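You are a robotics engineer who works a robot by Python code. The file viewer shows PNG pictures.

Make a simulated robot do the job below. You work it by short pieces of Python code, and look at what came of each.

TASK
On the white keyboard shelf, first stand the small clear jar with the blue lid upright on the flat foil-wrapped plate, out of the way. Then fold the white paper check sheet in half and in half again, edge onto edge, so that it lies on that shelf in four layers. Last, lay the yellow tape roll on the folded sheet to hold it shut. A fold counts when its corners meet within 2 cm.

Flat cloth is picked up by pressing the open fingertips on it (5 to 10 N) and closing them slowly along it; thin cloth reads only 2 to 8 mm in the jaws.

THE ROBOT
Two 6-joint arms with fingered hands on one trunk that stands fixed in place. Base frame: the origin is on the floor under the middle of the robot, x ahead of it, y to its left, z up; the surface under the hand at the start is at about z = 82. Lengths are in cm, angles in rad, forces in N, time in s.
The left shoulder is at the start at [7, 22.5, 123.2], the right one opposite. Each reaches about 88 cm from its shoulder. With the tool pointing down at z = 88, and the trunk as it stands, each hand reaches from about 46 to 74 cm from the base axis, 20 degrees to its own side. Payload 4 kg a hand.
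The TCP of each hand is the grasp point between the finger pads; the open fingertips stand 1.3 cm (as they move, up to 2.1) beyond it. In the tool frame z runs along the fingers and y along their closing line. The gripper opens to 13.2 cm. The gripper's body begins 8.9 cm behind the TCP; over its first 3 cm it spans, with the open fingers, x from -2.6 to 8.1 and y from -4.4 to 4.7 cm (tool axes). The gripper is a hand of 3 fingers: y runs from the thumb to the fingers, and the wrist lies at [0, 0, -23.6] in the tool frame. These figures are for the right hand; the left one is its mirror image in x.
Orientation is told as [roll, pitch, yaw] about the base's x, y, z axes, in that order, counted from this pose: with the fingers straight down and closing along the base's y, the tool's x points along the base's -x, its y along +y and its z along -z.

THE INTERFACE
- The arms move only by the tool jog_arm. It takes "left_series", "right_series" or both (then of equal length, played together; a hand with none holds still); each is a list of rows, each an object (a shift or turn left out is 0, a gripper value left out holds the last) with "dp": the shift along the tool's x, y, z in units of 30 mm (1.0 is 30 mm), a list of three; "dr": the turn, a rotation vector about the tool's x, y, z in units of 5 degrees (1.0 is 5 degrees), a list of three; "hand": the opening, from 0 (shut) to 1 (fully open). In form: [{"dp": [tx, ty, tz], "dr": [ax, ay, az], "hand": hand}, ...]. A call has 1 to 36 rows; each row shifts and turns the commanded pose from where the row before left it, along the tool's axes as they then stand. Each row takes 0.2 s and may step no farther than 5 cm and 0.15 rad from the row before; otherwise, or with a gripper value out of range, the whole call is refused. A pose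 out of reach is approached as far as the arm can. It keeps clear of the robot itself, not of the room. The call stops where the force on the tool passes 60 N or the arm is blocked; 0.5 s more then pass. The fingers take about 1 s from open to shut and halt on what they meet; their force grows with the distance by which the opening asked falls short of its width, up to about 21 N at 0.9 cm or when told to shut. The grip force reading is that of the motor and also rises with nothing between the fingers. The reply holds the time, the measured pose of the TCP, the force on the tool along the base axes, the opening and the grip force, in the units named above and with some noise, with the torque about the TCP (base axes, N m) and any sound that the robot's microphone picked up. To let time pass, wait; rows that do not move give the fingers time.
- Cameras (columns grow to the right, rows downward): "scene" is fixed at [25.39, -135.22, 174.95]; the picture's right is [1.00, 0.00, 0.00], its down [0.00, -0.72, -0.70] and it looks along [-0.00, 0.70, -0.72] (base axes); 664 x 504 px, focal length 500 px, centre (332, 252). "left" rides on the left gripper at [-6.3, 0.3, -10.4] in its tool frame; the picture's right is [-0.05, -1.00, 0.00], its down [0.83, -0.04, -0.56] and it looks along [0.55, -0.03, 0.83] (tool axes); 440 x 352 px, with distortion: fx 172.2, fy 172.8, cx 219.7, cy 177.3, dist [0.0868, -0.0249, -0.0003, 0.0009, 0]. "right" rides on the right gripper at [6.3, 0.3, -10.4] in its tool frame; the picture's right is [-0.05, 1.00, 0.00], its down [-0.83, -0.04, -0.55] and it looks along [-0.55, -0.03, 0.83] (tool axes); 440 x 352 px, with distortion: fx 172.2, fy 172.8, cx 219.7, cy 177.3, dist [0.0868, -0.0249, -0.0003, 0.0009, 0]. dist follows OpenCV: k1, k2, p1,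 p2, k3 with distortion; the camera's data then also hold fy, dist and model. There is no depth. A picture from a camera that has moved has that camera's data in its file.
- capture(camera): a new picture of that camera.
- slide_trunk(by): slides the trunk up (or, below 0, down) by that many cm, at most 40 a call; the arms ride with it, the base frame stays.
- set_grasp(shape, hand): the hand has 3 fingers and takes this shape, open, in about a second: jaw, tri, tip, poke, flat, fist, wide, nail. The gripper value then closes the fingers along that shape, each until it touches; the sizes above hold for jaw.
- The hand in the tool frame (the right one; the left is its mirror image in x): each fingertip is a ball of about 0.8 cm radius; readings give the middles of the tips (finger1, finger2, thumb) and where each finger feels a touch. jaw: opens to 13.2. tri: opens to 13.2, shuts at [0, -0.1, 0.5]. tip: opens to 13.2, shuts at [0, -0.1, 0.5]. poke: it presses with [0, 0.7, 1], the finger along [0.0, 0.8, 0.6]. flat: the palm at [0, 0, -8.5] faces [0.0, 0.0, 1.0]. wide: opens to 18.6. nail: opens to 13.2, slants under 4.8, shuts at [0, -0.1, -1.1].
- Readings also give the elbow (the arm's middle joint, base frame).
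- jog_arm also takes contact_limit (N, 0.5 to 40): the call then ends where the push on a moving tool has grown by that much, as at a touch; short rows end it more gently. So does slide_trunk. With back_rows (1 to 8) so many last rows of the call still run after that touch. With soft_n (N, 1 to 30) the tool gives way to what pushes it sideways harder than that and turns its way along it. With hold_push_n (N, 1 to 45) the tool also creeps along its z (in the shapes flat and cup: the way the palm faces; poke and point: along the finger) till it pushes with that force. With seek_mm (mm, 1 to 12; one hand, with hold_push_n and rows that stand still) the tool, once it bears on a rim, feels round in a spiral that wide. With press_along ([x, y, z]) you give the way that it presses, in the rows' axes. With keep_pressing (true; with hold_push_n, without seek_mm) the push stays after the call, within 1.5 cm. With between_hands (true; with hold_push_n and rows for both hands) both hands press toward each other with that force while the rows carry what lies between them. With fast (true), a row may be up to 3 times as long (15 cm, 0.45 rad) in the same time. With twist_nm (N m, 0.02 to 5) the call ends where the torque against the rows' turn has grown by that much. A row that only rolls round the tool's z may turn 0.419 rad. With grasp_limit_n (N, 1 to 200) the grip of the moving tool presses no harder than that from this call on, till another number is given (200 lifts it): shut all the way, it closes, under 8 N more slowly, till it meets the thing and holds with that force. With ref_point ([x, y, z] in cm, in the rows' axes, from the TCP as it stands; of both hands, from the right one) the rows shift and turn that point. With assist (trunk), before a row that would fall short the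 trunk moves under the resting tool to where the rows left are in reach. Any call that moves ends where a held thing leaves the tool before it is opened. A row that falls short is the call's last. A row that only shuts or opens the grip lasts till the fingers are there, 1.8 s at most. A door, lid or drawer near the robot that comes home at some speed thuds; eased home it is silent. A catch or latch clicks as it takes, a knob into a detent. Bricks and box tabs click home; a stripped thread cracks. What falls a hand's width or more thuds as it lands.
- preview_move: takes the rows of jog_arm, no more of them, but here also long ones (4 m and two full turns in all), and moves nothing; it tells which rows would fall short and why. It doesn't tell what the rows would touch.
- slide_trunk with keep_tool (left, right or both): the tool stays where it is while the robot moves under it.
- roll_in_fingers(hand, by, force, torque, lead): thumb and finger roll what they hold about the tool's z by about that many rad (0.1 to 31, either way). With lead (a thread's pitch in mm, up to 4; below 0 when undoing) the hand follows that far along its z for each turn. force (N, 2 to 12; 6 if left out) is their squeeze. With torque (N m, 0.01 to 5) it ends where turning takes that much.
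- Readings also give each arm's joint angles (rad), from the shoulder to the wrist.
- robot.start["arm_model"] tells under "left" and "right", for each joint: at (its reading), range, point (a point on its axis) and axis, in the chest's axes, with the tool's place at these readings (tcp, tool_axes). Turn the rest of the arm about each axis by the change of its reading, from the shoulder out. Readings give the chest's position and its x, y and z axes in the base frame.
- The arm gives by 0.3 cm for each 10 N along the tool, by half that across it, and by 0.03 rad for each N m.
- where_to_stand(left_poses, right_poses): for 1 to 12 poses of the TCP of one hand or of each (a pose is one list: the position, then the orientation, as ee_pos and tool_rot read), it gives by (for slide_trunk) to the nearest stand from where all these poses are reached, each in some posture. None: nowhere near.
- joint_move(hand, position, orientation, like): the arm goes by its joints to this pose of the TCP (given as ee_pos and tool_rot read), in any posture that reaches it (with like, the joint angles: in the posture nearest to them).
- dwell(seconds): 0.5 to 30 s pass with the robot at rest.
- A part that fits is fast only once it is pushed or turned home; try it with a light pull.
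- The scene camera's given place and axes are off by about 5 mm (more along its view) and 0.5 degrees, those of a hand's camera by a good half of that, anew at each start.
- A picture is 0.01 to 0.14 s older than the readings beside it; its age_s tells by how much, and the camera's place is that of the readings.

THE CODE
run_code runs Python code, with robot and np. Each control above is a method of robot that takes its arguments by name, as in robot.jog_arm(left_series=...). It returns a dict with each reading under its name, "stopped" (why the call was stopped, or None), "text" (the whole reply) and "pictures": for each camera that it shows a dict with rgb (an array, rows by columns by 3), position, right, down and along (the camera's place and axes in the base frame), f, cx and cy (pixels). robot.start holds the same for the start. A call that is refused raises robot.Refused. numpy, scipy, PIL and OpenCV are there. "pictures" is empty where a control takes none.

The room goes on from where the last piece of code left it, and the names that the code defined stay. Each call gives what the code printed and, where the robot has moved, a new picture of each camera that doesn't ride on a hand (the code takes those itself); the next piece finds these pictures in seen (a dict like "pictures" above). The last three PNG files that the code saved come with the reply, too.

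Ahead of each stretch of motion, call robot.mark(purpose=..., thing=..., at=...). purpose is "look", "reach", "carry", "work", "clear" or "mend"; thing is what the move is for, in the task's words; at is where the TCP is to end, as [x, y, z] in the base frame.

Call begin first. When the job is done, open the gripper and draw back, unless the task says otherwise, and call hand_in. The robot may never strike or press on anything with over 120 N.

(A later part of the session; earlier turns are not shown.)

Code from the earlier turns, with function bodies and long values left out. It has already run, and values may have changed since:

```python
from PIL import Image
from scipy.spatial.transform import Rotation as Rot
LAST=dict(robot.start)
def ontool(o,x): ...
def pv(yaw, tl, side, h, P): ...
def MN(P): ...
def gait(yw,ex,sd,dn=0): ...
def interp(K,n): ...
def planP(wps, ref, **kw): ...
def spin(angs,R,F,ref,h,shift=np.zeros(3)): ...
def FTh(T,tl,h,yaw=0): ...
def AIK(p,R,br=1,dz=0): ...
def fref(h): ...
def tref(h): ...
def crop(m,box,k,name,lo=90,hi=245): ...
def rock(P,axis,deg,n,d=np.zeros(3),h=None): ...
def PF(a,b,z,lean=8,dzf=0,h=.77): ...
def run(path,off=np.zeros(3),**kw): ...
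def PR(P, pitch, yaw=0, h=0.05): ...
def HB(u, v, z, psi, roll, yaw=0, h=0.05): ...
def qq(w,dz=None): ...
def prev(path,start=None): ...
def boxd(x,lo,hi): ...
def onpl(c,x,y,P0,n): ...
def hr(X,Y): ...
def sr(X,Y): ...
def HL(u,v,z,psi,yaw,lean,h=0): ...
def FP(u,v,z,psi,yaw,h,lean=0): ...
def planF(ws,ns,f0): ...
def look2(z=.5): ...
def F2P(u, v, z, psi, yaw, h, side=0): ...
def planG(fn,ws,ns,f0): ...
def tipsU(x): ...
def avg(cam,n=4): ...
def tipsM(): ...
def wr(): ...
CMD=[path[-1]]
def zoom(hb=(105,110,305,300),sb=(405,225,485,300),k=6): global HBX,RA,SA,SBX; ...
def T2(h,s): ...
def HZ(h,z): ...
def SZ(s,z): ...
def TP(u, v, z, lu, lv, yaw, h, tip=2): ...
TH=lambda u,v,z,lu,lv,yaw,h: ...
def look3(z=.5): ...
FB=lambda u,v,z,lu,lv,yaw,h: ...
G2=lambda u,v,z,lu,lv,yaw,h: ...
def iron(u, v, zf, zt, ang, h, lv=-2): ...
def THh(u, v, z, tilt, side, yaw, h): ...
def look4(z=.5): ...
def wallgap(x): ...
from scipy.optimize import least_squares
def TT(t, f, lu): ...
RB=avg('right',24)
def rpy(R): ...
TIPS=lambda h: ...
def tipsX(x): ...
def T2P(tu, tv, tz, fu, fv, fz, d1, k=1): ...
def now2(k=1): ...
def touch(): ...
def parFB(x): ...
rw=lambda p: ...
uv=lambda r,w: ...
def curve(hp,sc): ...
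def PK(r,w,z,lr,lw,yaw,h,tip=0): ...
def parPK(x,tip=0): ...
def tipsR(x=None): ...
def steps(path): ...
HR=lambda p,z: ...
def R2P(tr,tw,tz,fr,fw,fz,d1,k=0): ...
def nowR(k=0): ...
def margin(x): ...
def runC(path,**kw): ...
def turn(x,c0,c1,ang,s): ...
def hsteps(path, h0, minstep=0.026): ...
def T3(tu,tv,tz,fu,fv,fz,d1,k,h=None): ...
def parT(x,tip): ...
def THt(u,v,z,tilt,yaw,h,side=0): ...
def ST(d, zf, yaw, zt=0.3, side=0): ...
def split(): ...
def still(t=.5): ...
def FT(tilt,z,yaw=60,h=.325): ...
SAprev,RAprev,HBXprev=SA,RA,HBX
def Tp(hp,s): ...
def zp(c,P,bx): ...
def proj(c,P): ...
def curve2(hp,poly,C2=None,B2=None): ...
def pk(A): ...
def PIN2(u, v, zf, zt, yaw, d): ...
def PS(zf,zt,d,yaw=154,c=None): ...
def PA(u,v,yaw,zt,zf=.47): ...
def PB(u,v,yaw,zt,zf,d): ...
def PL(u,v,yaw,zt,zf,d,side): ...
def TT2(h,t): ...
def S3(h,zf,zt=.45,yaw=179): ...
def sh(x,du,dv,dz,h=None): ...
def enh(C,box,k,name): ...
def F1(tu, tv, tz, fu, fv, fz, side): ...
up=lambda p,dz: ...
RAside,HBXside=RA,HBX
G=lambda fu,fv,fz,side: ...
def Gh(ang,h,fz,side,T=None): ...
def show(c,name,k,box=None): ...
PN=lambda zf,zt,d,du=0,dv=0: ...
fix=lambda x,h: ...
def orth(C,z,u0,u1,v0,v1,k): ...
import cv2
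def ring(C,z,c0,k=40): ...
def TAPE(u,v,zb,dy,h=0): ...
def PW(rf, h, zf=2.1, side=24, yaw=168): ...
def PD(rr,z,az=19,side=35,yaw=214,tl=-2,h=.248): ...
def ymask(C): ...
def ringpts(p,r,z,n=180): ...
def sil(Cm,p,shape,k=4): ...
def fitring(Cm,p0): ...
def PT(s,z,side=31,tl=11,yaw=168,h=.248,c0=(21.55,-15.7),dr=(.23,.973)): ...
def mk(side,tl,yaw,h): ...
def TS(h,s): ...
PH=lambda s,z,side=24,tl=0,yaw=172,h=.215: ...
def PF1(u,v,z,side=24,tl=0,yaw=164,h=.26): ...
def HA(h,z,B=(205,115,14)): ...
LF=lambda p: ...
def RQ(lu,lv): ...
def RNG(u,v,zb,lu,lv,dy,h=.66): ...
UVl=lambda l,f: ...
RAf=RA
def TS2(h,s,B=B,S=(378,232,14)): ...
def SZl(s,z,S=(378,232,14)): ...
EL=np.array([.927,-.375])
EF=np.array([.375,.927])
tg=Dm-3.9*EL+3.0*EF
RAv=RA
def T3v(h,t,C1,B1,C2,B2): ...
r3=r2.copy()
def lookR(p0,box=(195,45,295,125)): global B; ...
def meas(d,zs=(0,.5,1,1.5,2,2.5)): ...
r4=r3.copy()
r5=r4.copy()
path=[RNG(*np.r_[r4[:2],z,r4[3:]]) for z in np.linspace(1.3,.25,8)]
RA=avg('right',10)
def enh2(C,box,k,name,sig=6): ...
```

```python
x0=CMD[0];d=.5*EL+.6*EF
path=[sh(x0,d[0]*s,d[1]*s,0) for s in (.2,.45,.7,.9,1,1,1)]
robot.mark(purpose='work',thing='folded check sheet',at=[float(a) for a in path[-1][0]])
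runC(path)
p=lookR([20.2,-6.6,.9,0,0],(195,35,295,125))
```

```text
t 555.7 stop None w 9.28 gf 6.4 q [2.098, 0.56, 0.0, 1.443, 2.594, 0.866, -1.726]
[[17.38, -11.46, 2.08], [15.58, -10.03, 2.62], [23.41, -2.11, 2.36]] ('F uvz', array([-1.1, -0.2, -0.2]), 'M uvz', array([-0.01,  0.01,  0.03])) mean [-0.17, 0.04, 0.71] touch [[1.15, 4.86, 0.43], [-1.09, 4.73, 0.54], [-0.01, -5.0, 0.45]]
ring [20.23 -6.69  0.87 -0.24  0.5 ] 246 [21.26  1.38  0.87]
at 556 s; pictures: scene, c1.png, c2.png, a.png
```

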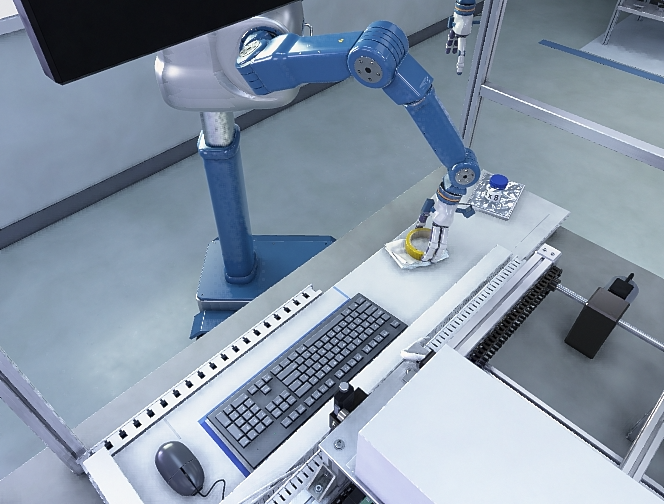

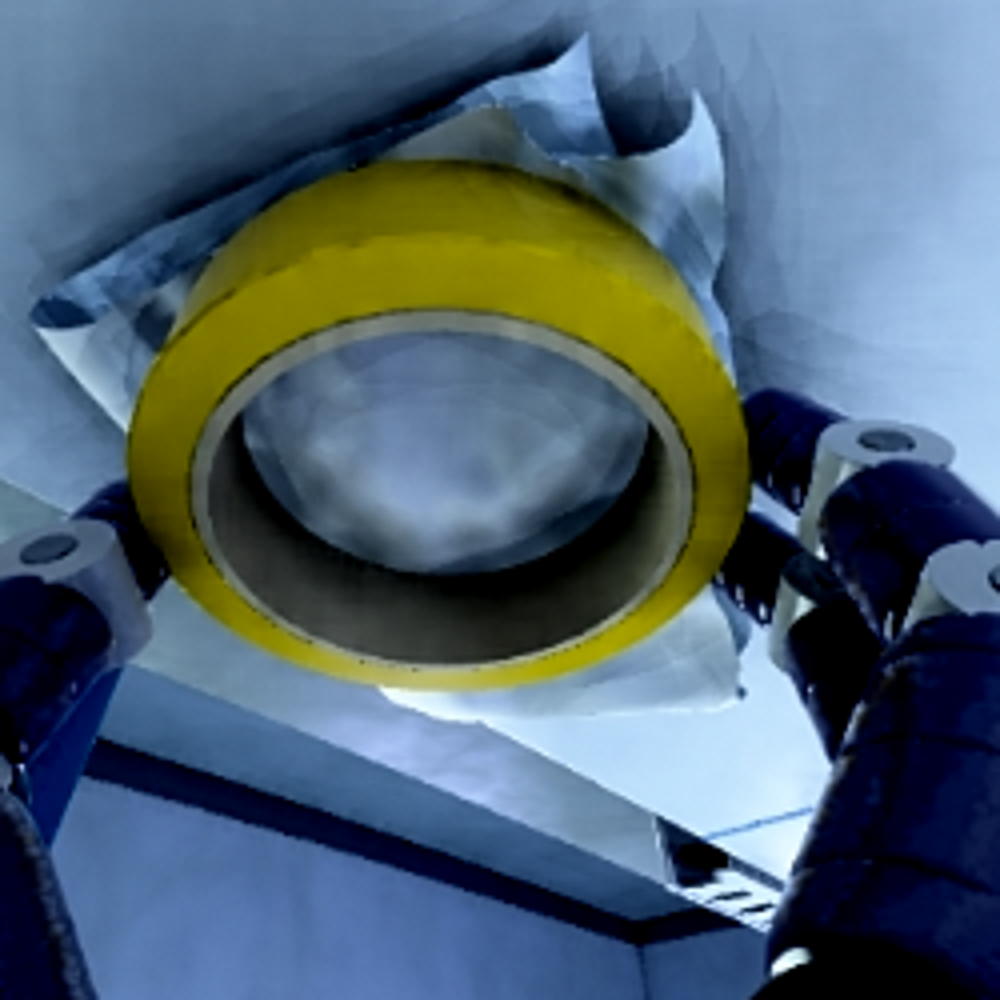

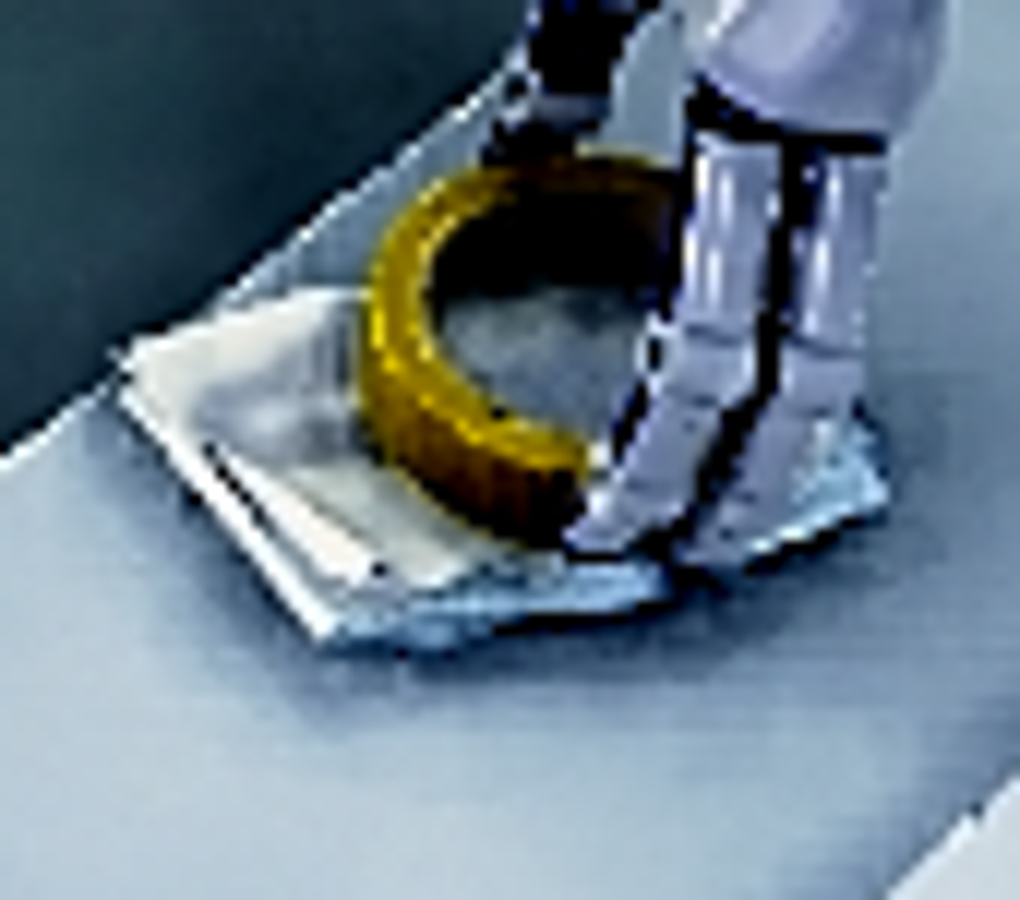

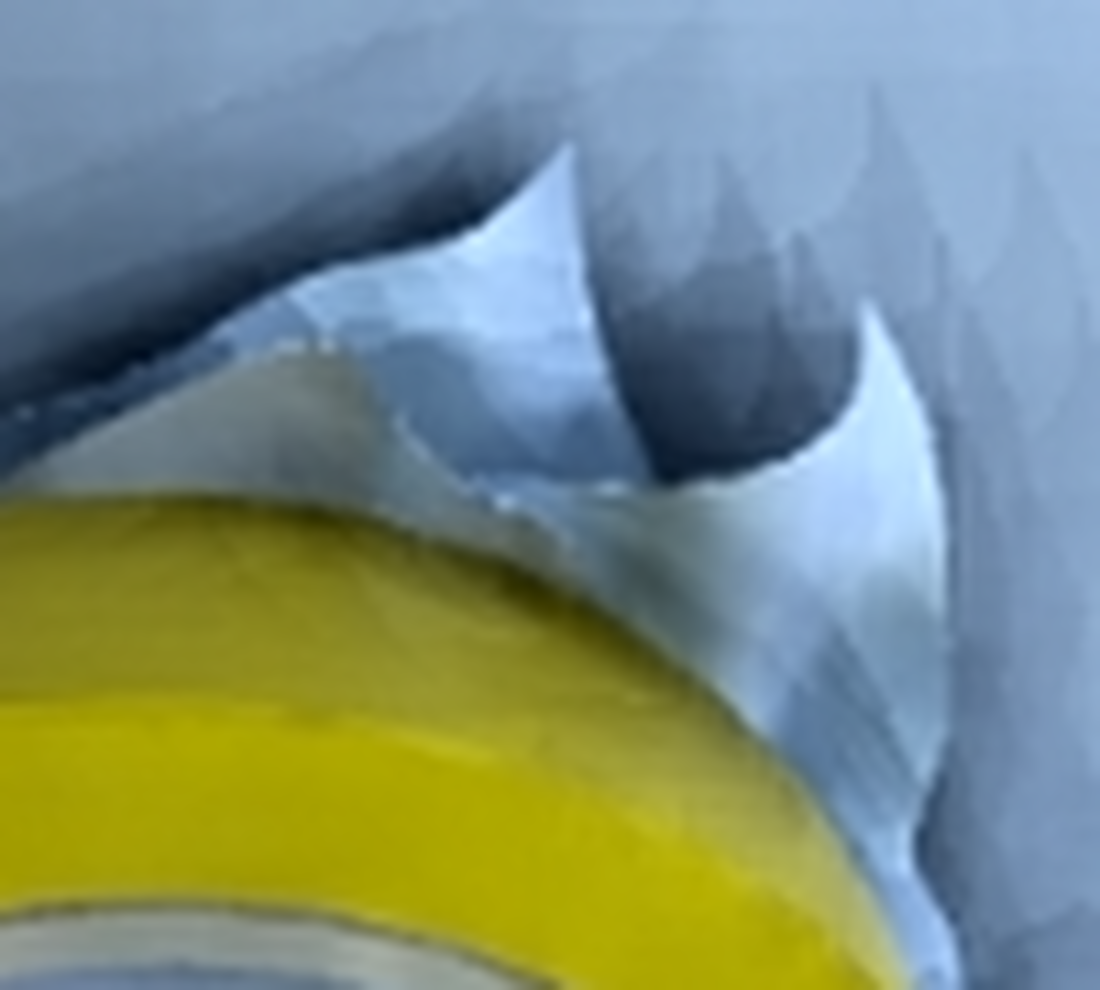

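```python
def RNGof(x,p0=(20.2,-6.7,.5,0,0,6)):
    f=lambda a:np.r_[RNG(*a)[0]-x[0],10*Rot.from_matrix(RNG(*a)[1].T@x[1]).as_rotvec()]
    return least_squares(f,np.array(p0,float)).x
r6=RNGof(CMD[0]);print(r6.round(2))
r7=r6+[-1.2,-.6,-.1,0,0,20]
path=planG(RNG,[r7],[9],r6);path=[RNG(*(r6+(r7-r6)*np.array([s,s,min(1,3*s),s,s,s]))) for s in (.05,.15,.28,.42,.57,.72,.85,.95,1)]
print(steps(path),min(margin(x)[0] for x in path),min(wallgap(x) for x in path),tipsX(path[-1]).round(1))
robot.mark(purpose='work',thing='folded check sheet',at=[float(a) for a in path[-1][0]])
runC(path+[path[-1]]*2)
p=lookR([19,-7.3,.9,0,0],(195,35,295,125))
```

```text
[19.95 -6.52  0.78 -0.01 -0.26  5.96]
0.052 0.28 6.45 [[ 17.9 -12.3   1.9]
 [ 15.7 -11.5   2.5]
 [ 20.2  -2.1   2.2]]
t 558.2 stop None w 9.29 gf 5.7 q [2.122, 0.572, 0.0, 1.508, 2.438, 0.806, -1.943]
[[17.87, -12.58, 1.87], [15.75, -11.74, 2.36], [20.33, -1.74, 2.11]] ('F uvz', array([ 0. , -0.1,  2.5]), 'M uvz', array([-0.01, -0.01,  0.01])) mean [0.01, -0.08, 2.59] touch [[1.12, 4.86, 0.5], [-0.99, 4.78, 0.49], [-0.04, -5.0, 0.39]]
ring [19.2  -7.12  0.71 -0.57  0.24] 231 [20.47  0.6   0.71]
at 558 s; pictures: scene, c1.png, c2.png, a.png
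```

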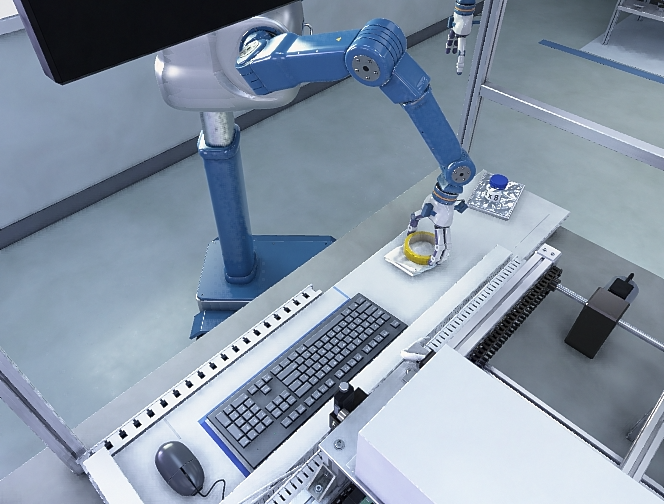

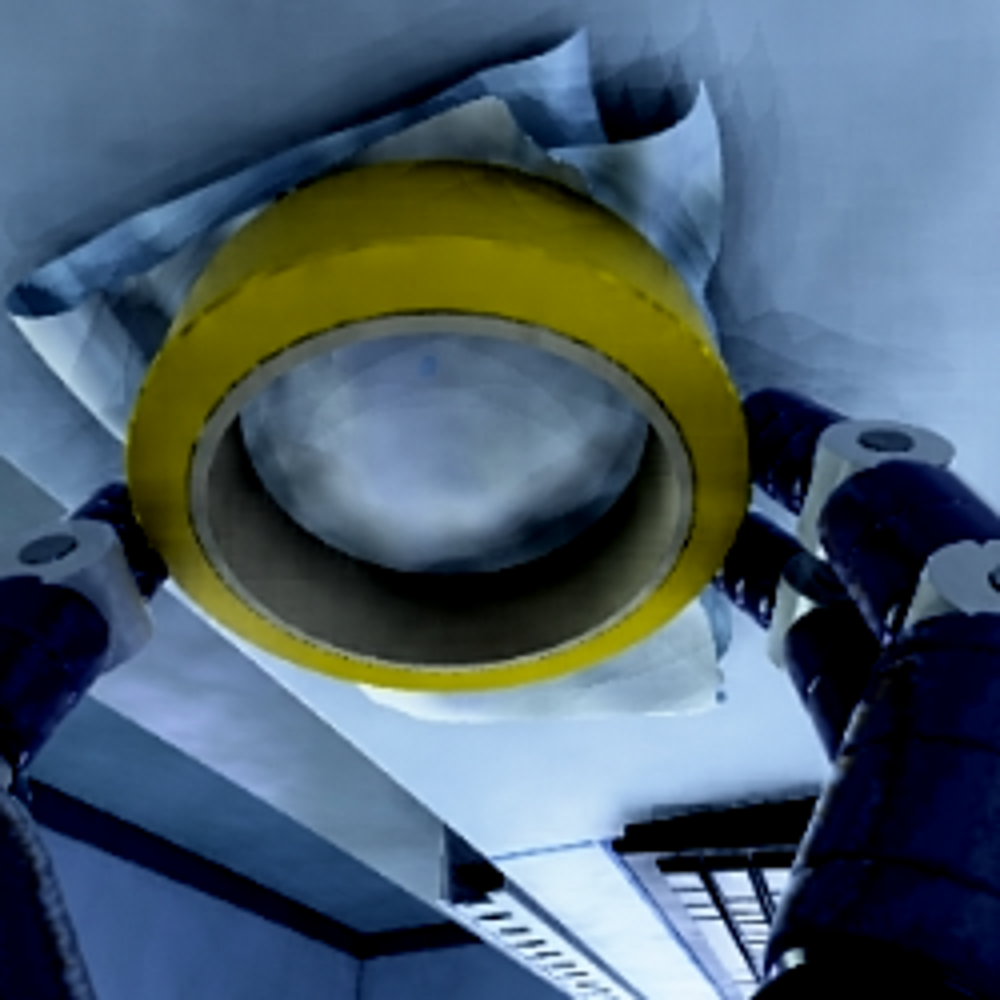

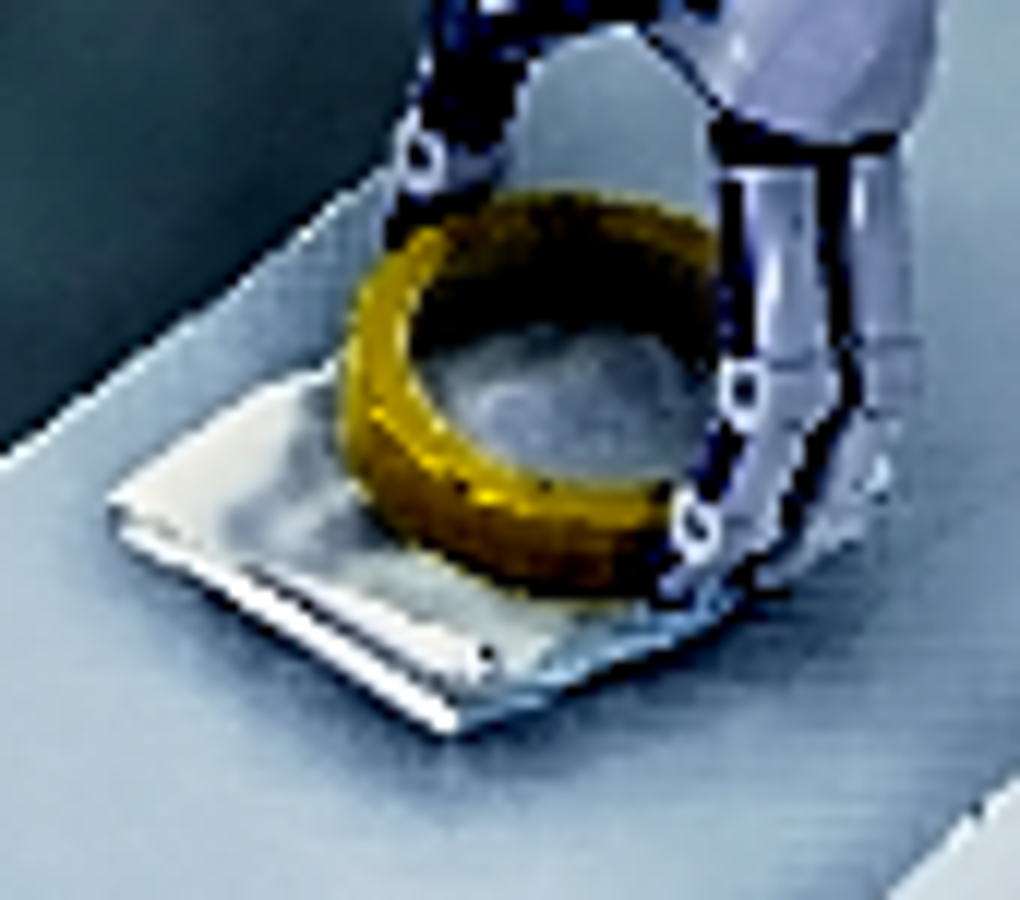

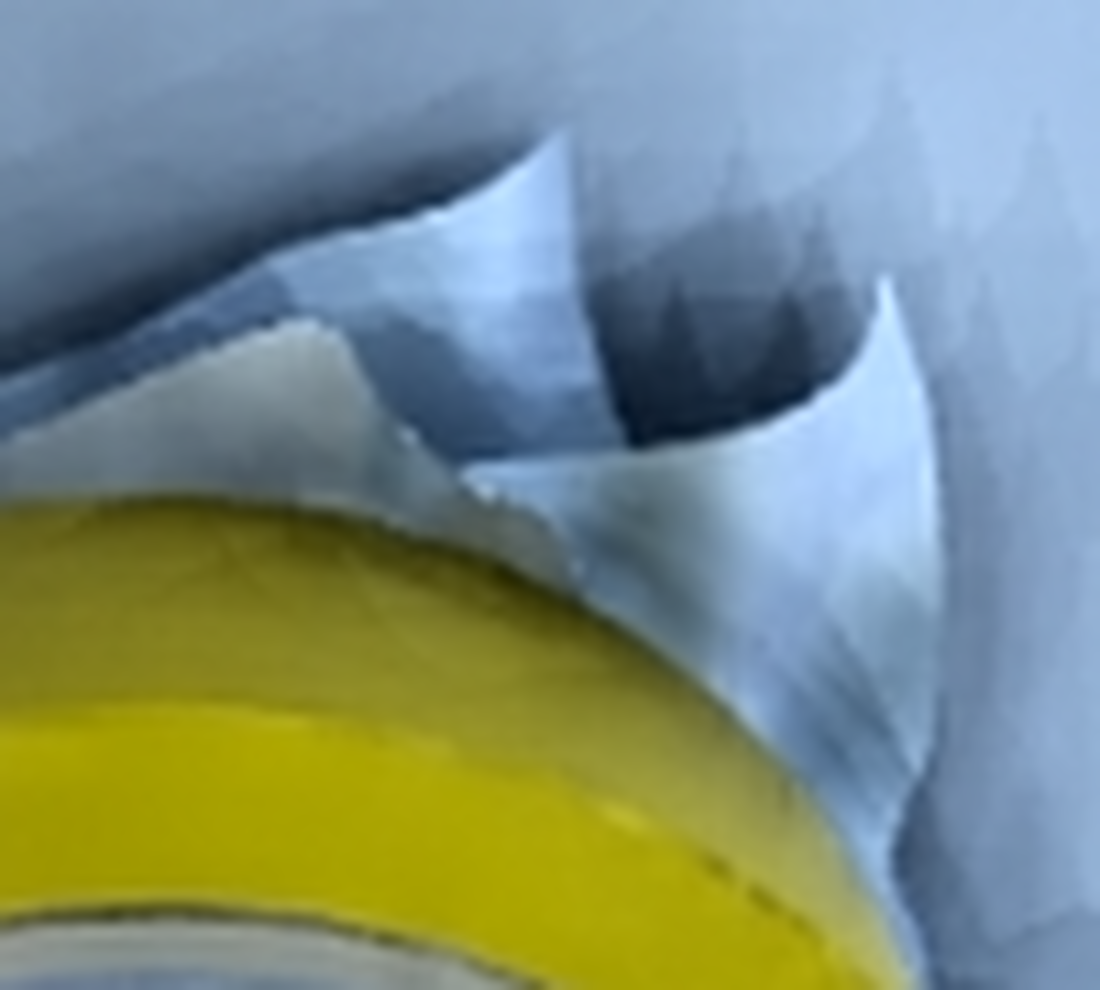

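```python
EL=np.array([.998,-.06]);EF=np.array([.06,.998])
r8=r7+[0,.1,2.6,0,0,0];r9=r7+np.r_[-1.7*EL+.6*EF,3.1,0,0,0]
path=planG(RNG,[r7+[0,0,.9,0,0,0],r8,r9],[3,3,4],r7)
robot.mark(purpose='carry',thing='yellow tape roll',at=[float(a) for a in path[-1][0]])
runC(path)
p=lookR([17.6,-6.4,3.9,0,0],(195,15,295,105))
```

```text
t 560.8 stop None w 9.29 gf 6.0 q [2.251, 0.656, 0.0, 1.606, 2.309, 0.862, -1.878]
[[16.26, -11.87, 4.94], [14.14, -11.02, 5.42], [18.73, -1.02, 5.19]] ('F uvz', array([-0. ,  0.1, -1.2]), 'M uvz', array([-0.01,  0.03, -0.02])) mean None touch [[1.21, 4.9, 0.48], [-1.01, 4.72, 0.49], [0.06, -5.03, 0.38]]
ring [17.45 -6.43  3.69 -0.66  0.48] 279 [17.8  -5.37  3.69]
at 561 s; pictures: scene, c1.png, c2.png, a.png
```

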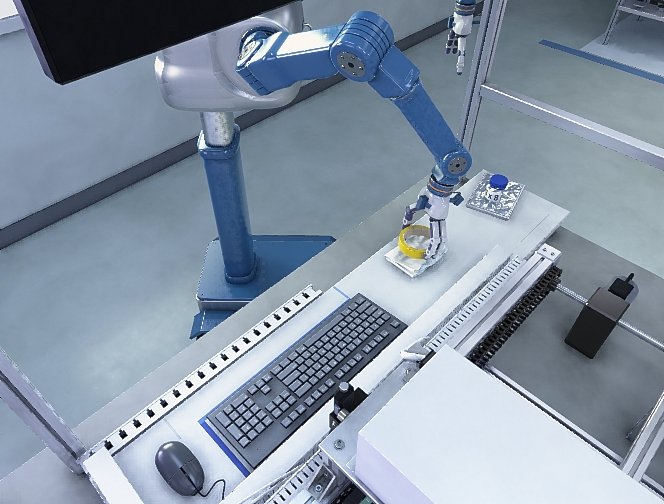

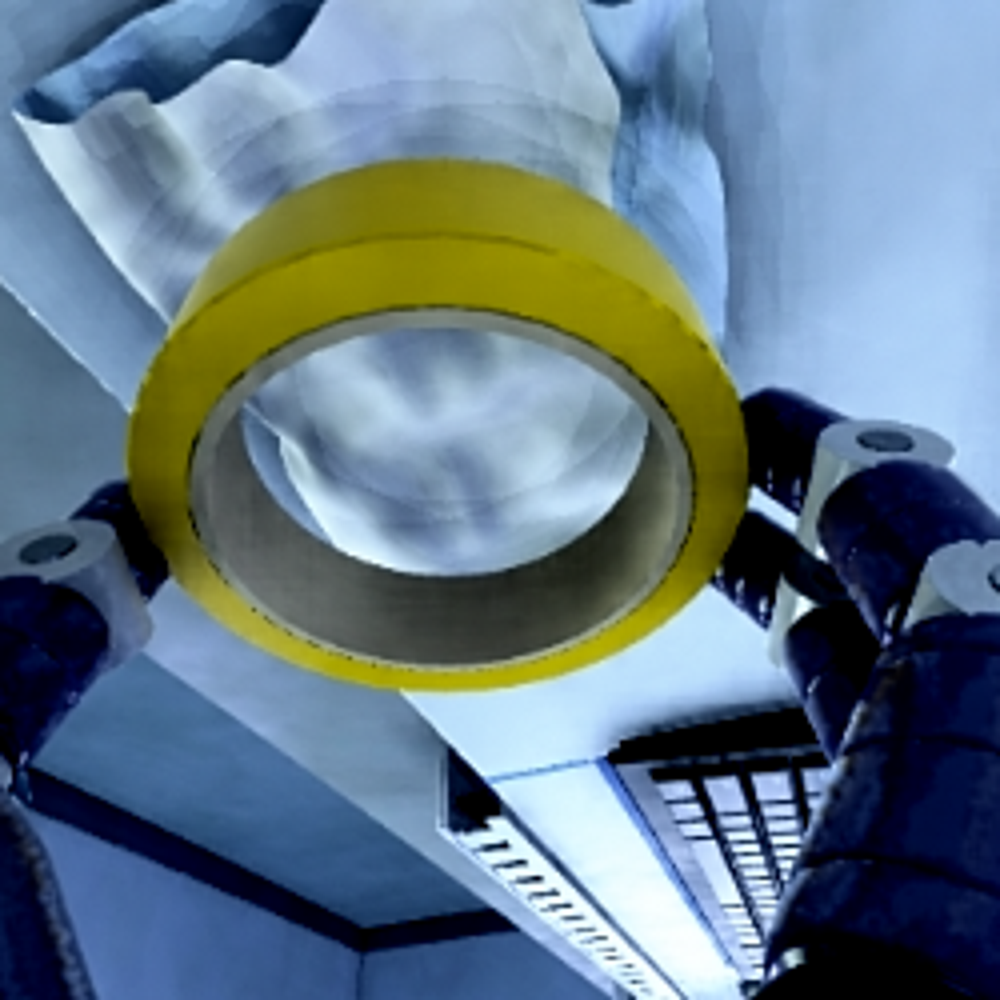

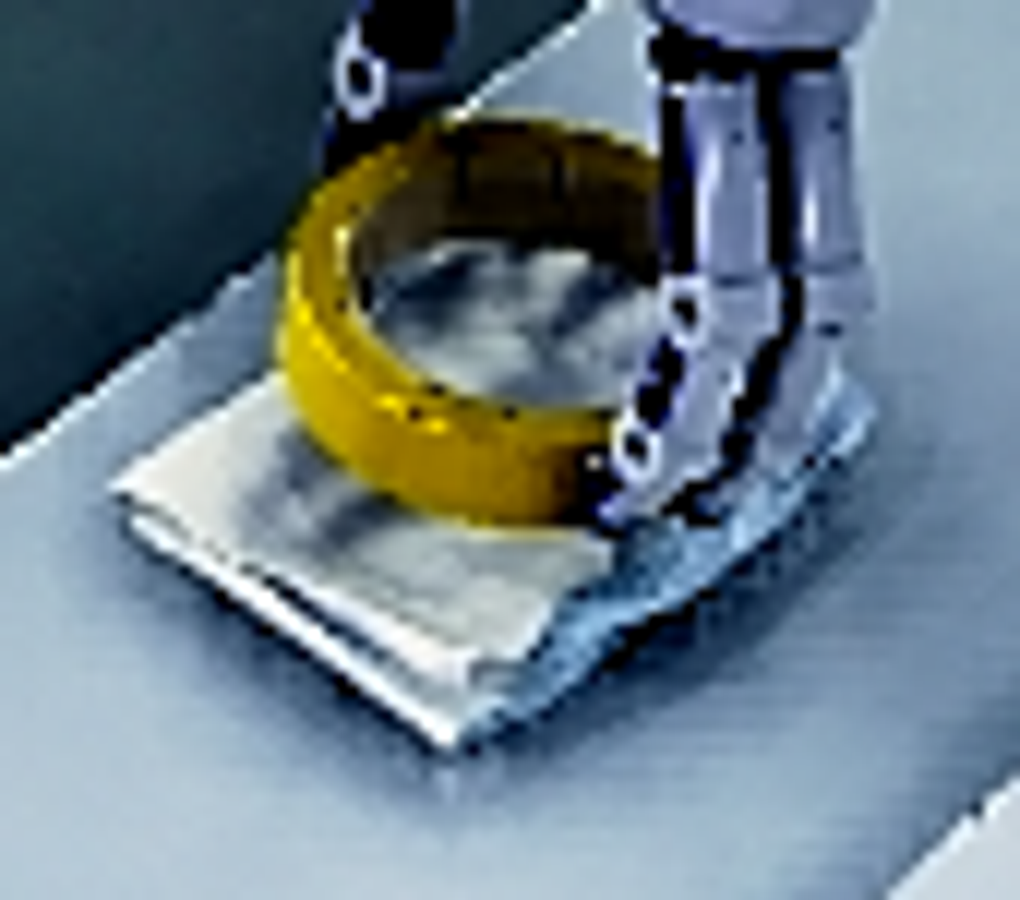

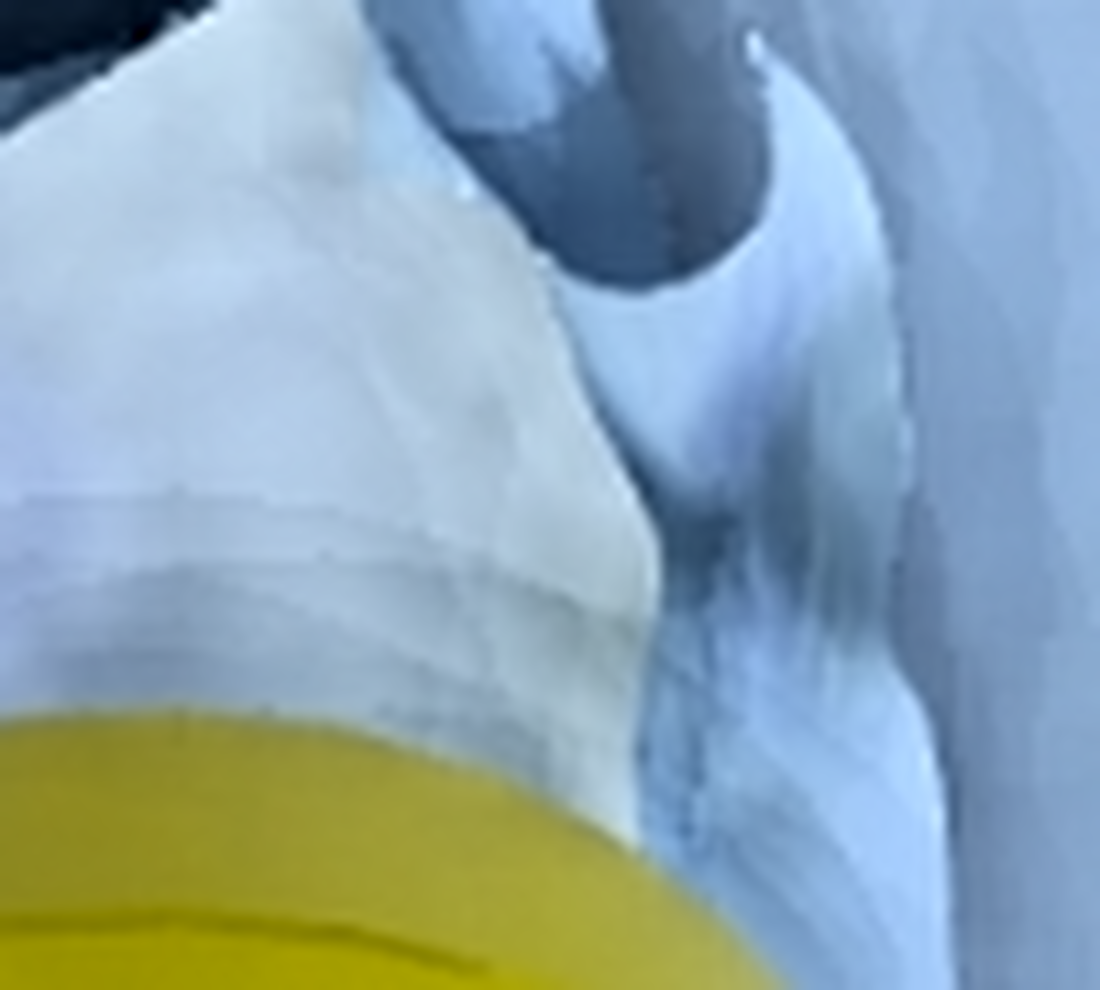

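```python
RAu=RA
crop(RA['m'],(90,0,310,130),6,'a.png',80,255)
B=(90,0,6)
```

```text
at 561 s; pictures: a.png
```

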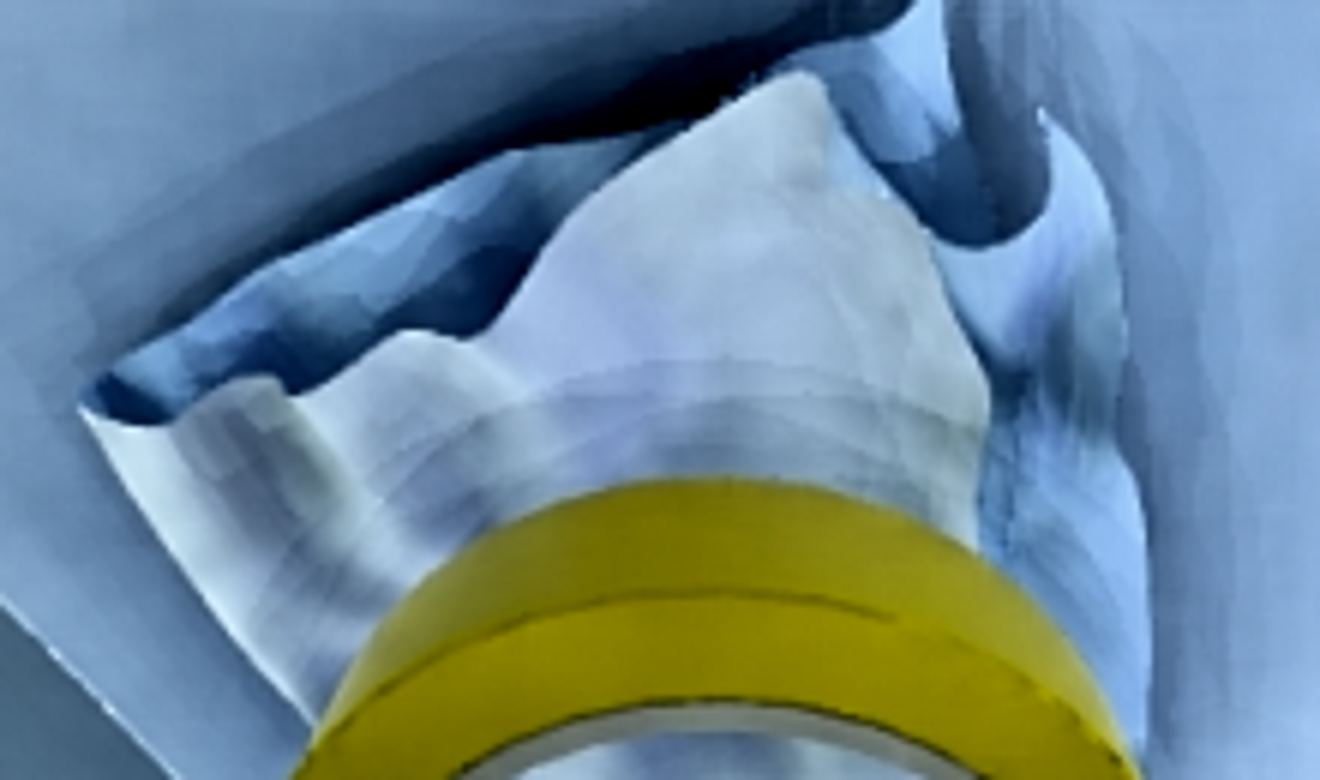

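```python
r10=r9.copy();r10[2]=1.25
path=planG(RNG,[r10],[6],r9)
robot.mark(purpose='carry',thing='yellow tape roll',at=[float(a) for a in path[-1][0]])
runC(path+[path[-1]]*3)
p=lookR([17.5,-6.4,1.3,0,0],(195,5,295,95))
```

```text
t 562.6 stop None w 9.29 gf 6.3 q [2.173, 0.635, 0.0, 1.569, 2.342, 0.81, -1.895]
[[16.29, -12.0, 2.43], [14.17, -11.15, 2.91], [18.73, -1.15, 2.68]] ('F uvz', array([ 0.1, -0.6, -0.5]), 'M uvz', array([ 0.06, -0.02, -0.01])) mean [-0.11, 0.21, 0.15] touch [[1.11, 4.89, 0.54], [-0.96, 4.71, 0.54], [-0.02, -4.98, 0.42]]
ring [17.36 -6.64  1.22  0.45 -0.08] 283 [17.72 -5.59  1.22]
at 563 s; pictures: scene, c1.png, c2.png, a.png
```

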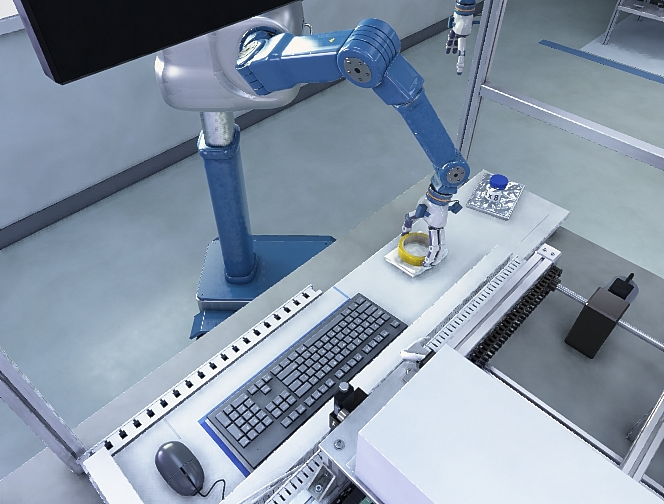

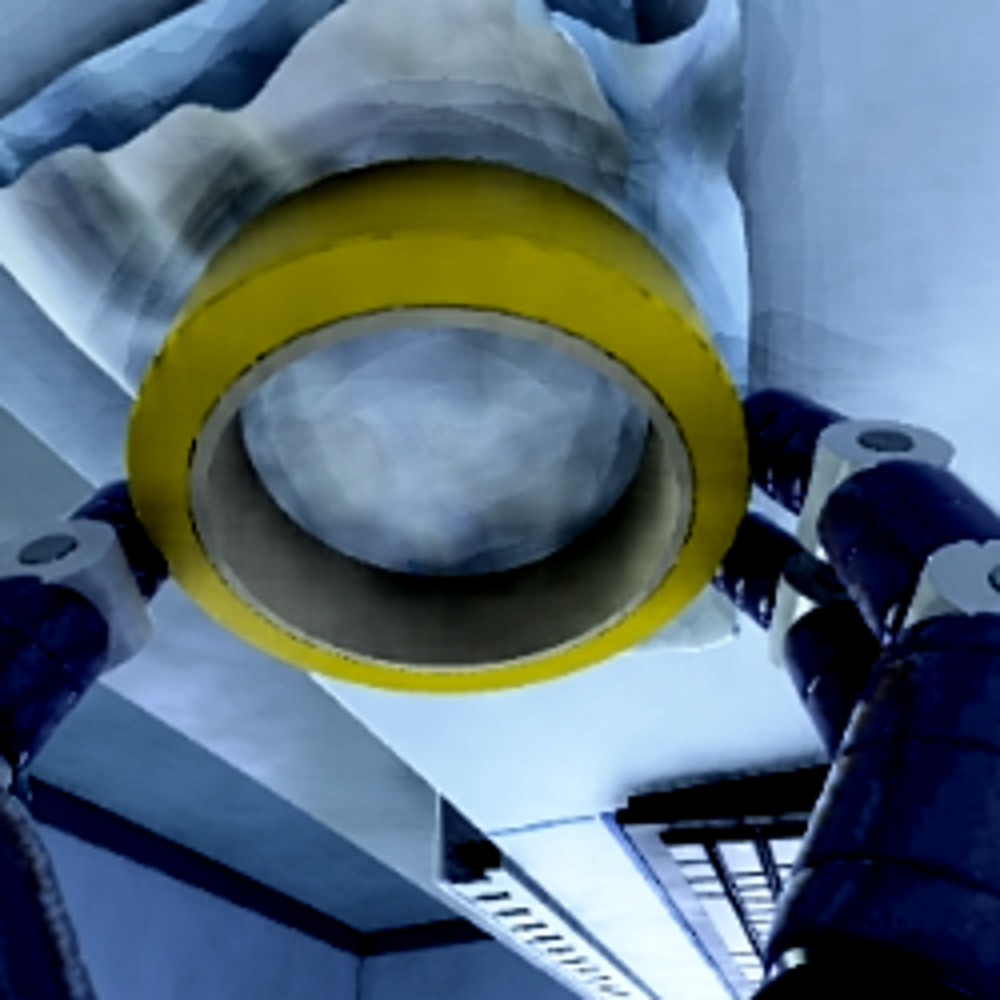

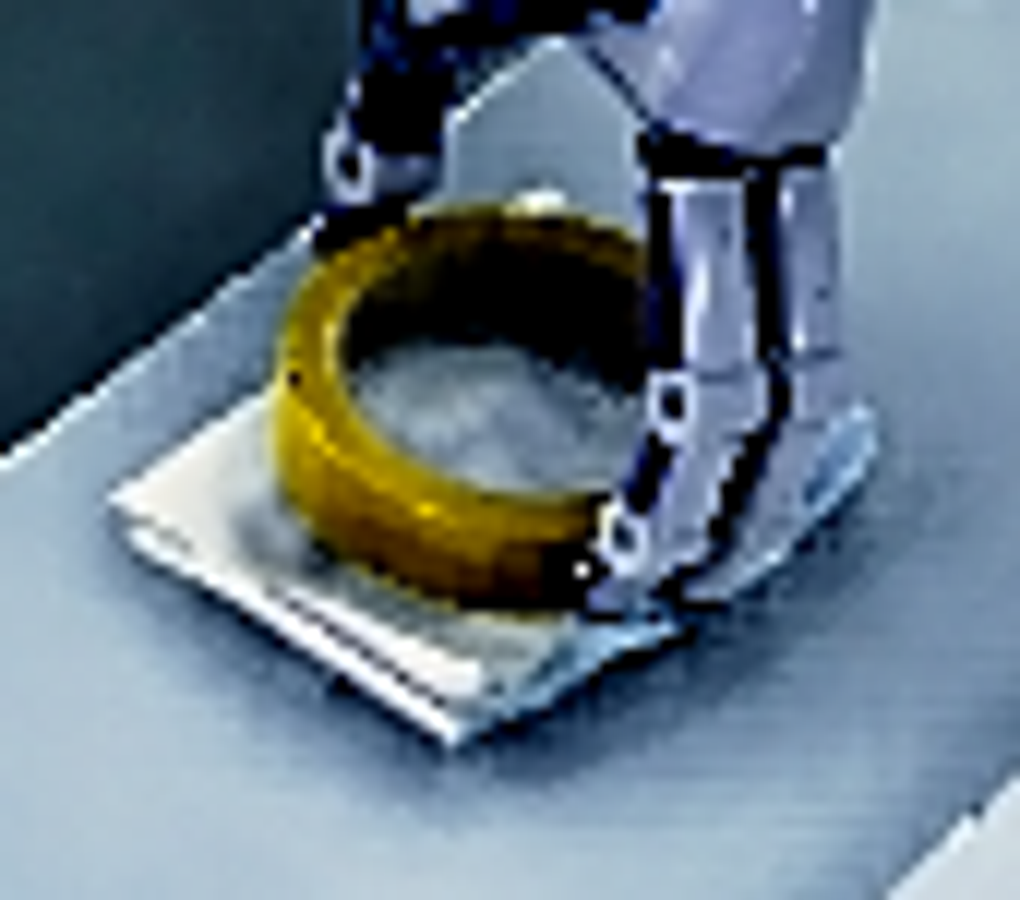

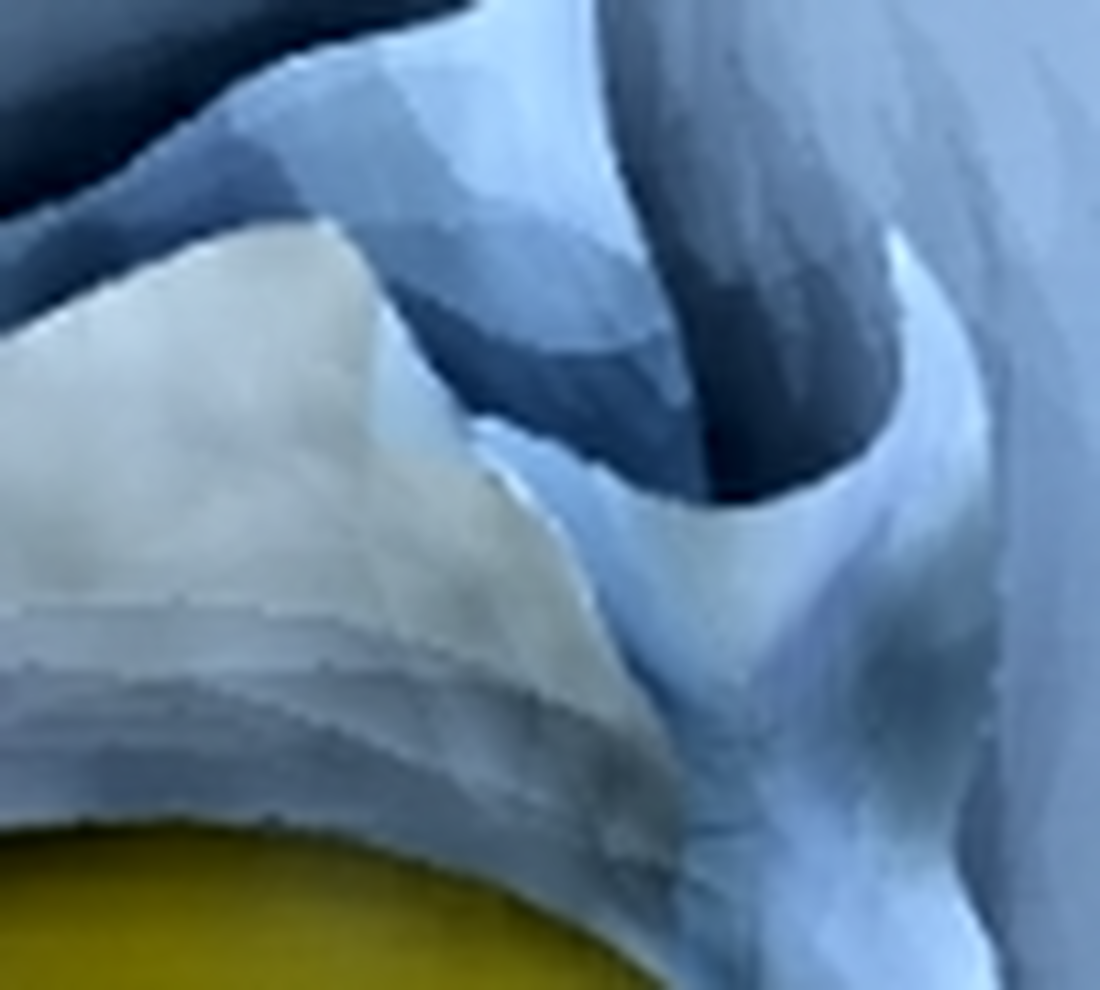

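```python
RAy=RA
enh2(RA,(195,0,295,60),9,'a.png')
meas(dict(A=(585,-50),Ap=(225,115),Dp=(893,232),D=(330,225),crest=(740,505),n=(990,450),Db=(680,780)),(1,1.5,2,2.5,3))
S=(375,215,12)
for n,s in dict(M1=(452,745),M2=(490,692),n=(876,440),V=(128,540)).items(): print(n,[(z,SZl(s,z,S)) for z in (0,1,2,3)])
print([(z,LF(HZ((737,632),z)).tolist()) for z in (1,2,3)])
```

```text
A [(1, [24.69, -9.87]), (1.5, [24.75, -9.83]), (2, [24.81, -9.78]), (2.5, [24.85, -9.72]), (3, [24.91, -9.68])]
Ap [(1, [24.72, -8.41]), (1.5, [24.78, -8.43]), (2, [24.83, -8.44]), (2.5, [24.89, -8.46]), (3, [24.94, -8.48])]
Dp [(1, [23.47, -10.95]), (1.5, [23.59, -10.84]), (2, [23.69, -10.75]), (2.5, [23.81, -10.65]), (3, [23.92, -10.54])]
D [(1, [24.28, -8.72]), (1.5, [24.35, -8.72]), (2, [24.43, -8.73]), (2.5, [24.5, -8.72]), (3, [24.57, -8.73])]
crest [(1, [22.77, -10.22]), (1.5, [22.92, -10.15]), (2, [23.06, -10.09]), (2.5, [23.2, -10.02]), (3, [23.34, -9.95])]
n [(1, [22.58, -11.3]), (1.5, [22.74, -11.18]), (2, [22.89, -11.07]), (2.5, [23.04, -10.95]), (3, [23.2, -10.83])]
Db [(1, [21.76, -9.79]), (1.5, [21.95, -9.74]), (2, [22.14, -9.7]), (2.5, [22.34, -9.65]), (3, [22.52, -9.6])]
M1 [(0, [11.26, -9.62]), (1, [10.52, -10.14]), (2, [9.77, -10.65]), (3, [9.03, -11.17])]
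M2 [(0, [12.95, -9.16]), (1, [12.19, -9.68]), (2, [11.42, -10.2]), (3, [10.66, -10.73])]
n [(0, [24.67, -9.82]), (1, [23.78, -10.33]), (2, [22.89, -10.84]), (3, [22.0, -11.36])]
V [(0, [10.47, -1.14]), (1, [9.73, -1.75]), (2, [8.99, -2.35]), (3, [8.25, -2.96])]
[(1, [8.95, -10.58]), (2, [10.55, -10.48]), (3, [12.14, -10.29])]
at 563 s; pictures: a.png
```

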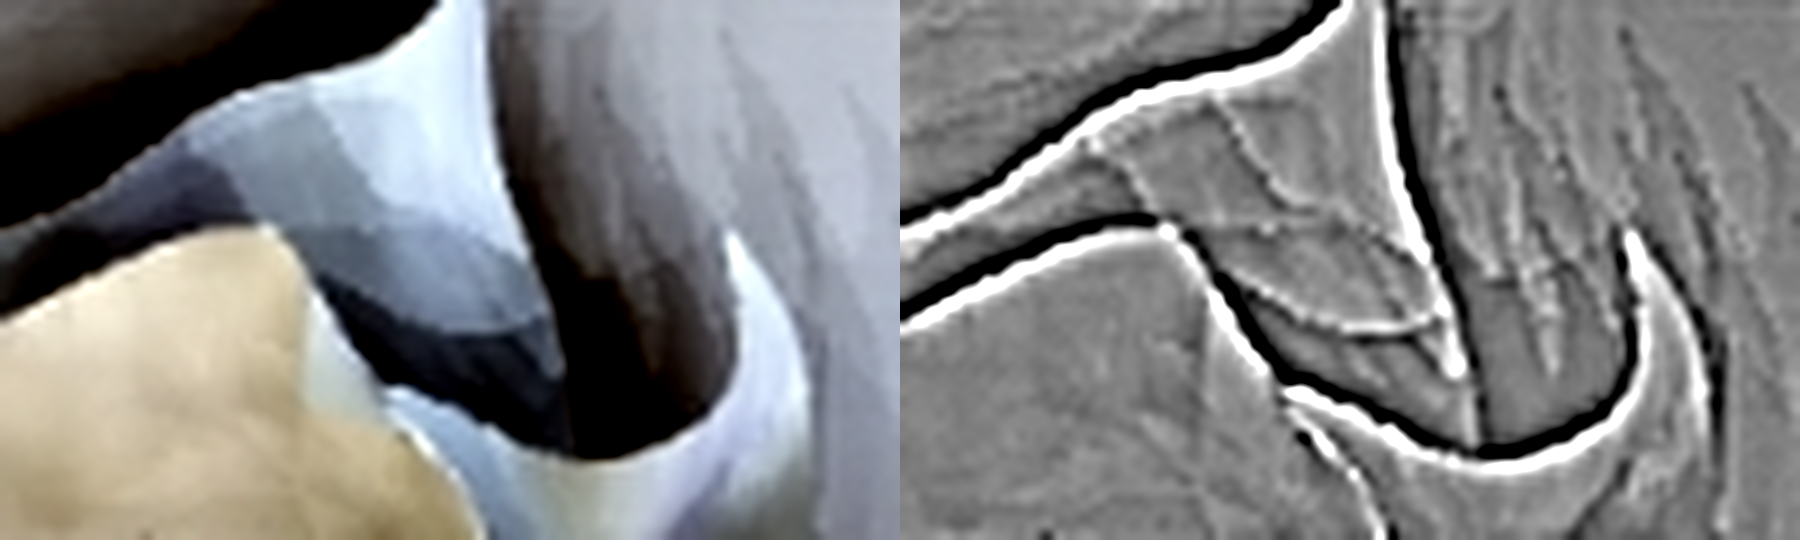

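```python
crop(RB['m'],(60,40,380,300),3,'a.png',80,255)
crop(RAprev['m'],(60,40,380,300),3,'b.png',80,255)
crop(RAside['m'],(160,90,290,200),8,'c.png',80,255)
```

```text
at 563 s; pictures: a.png, b.png, c.png
```

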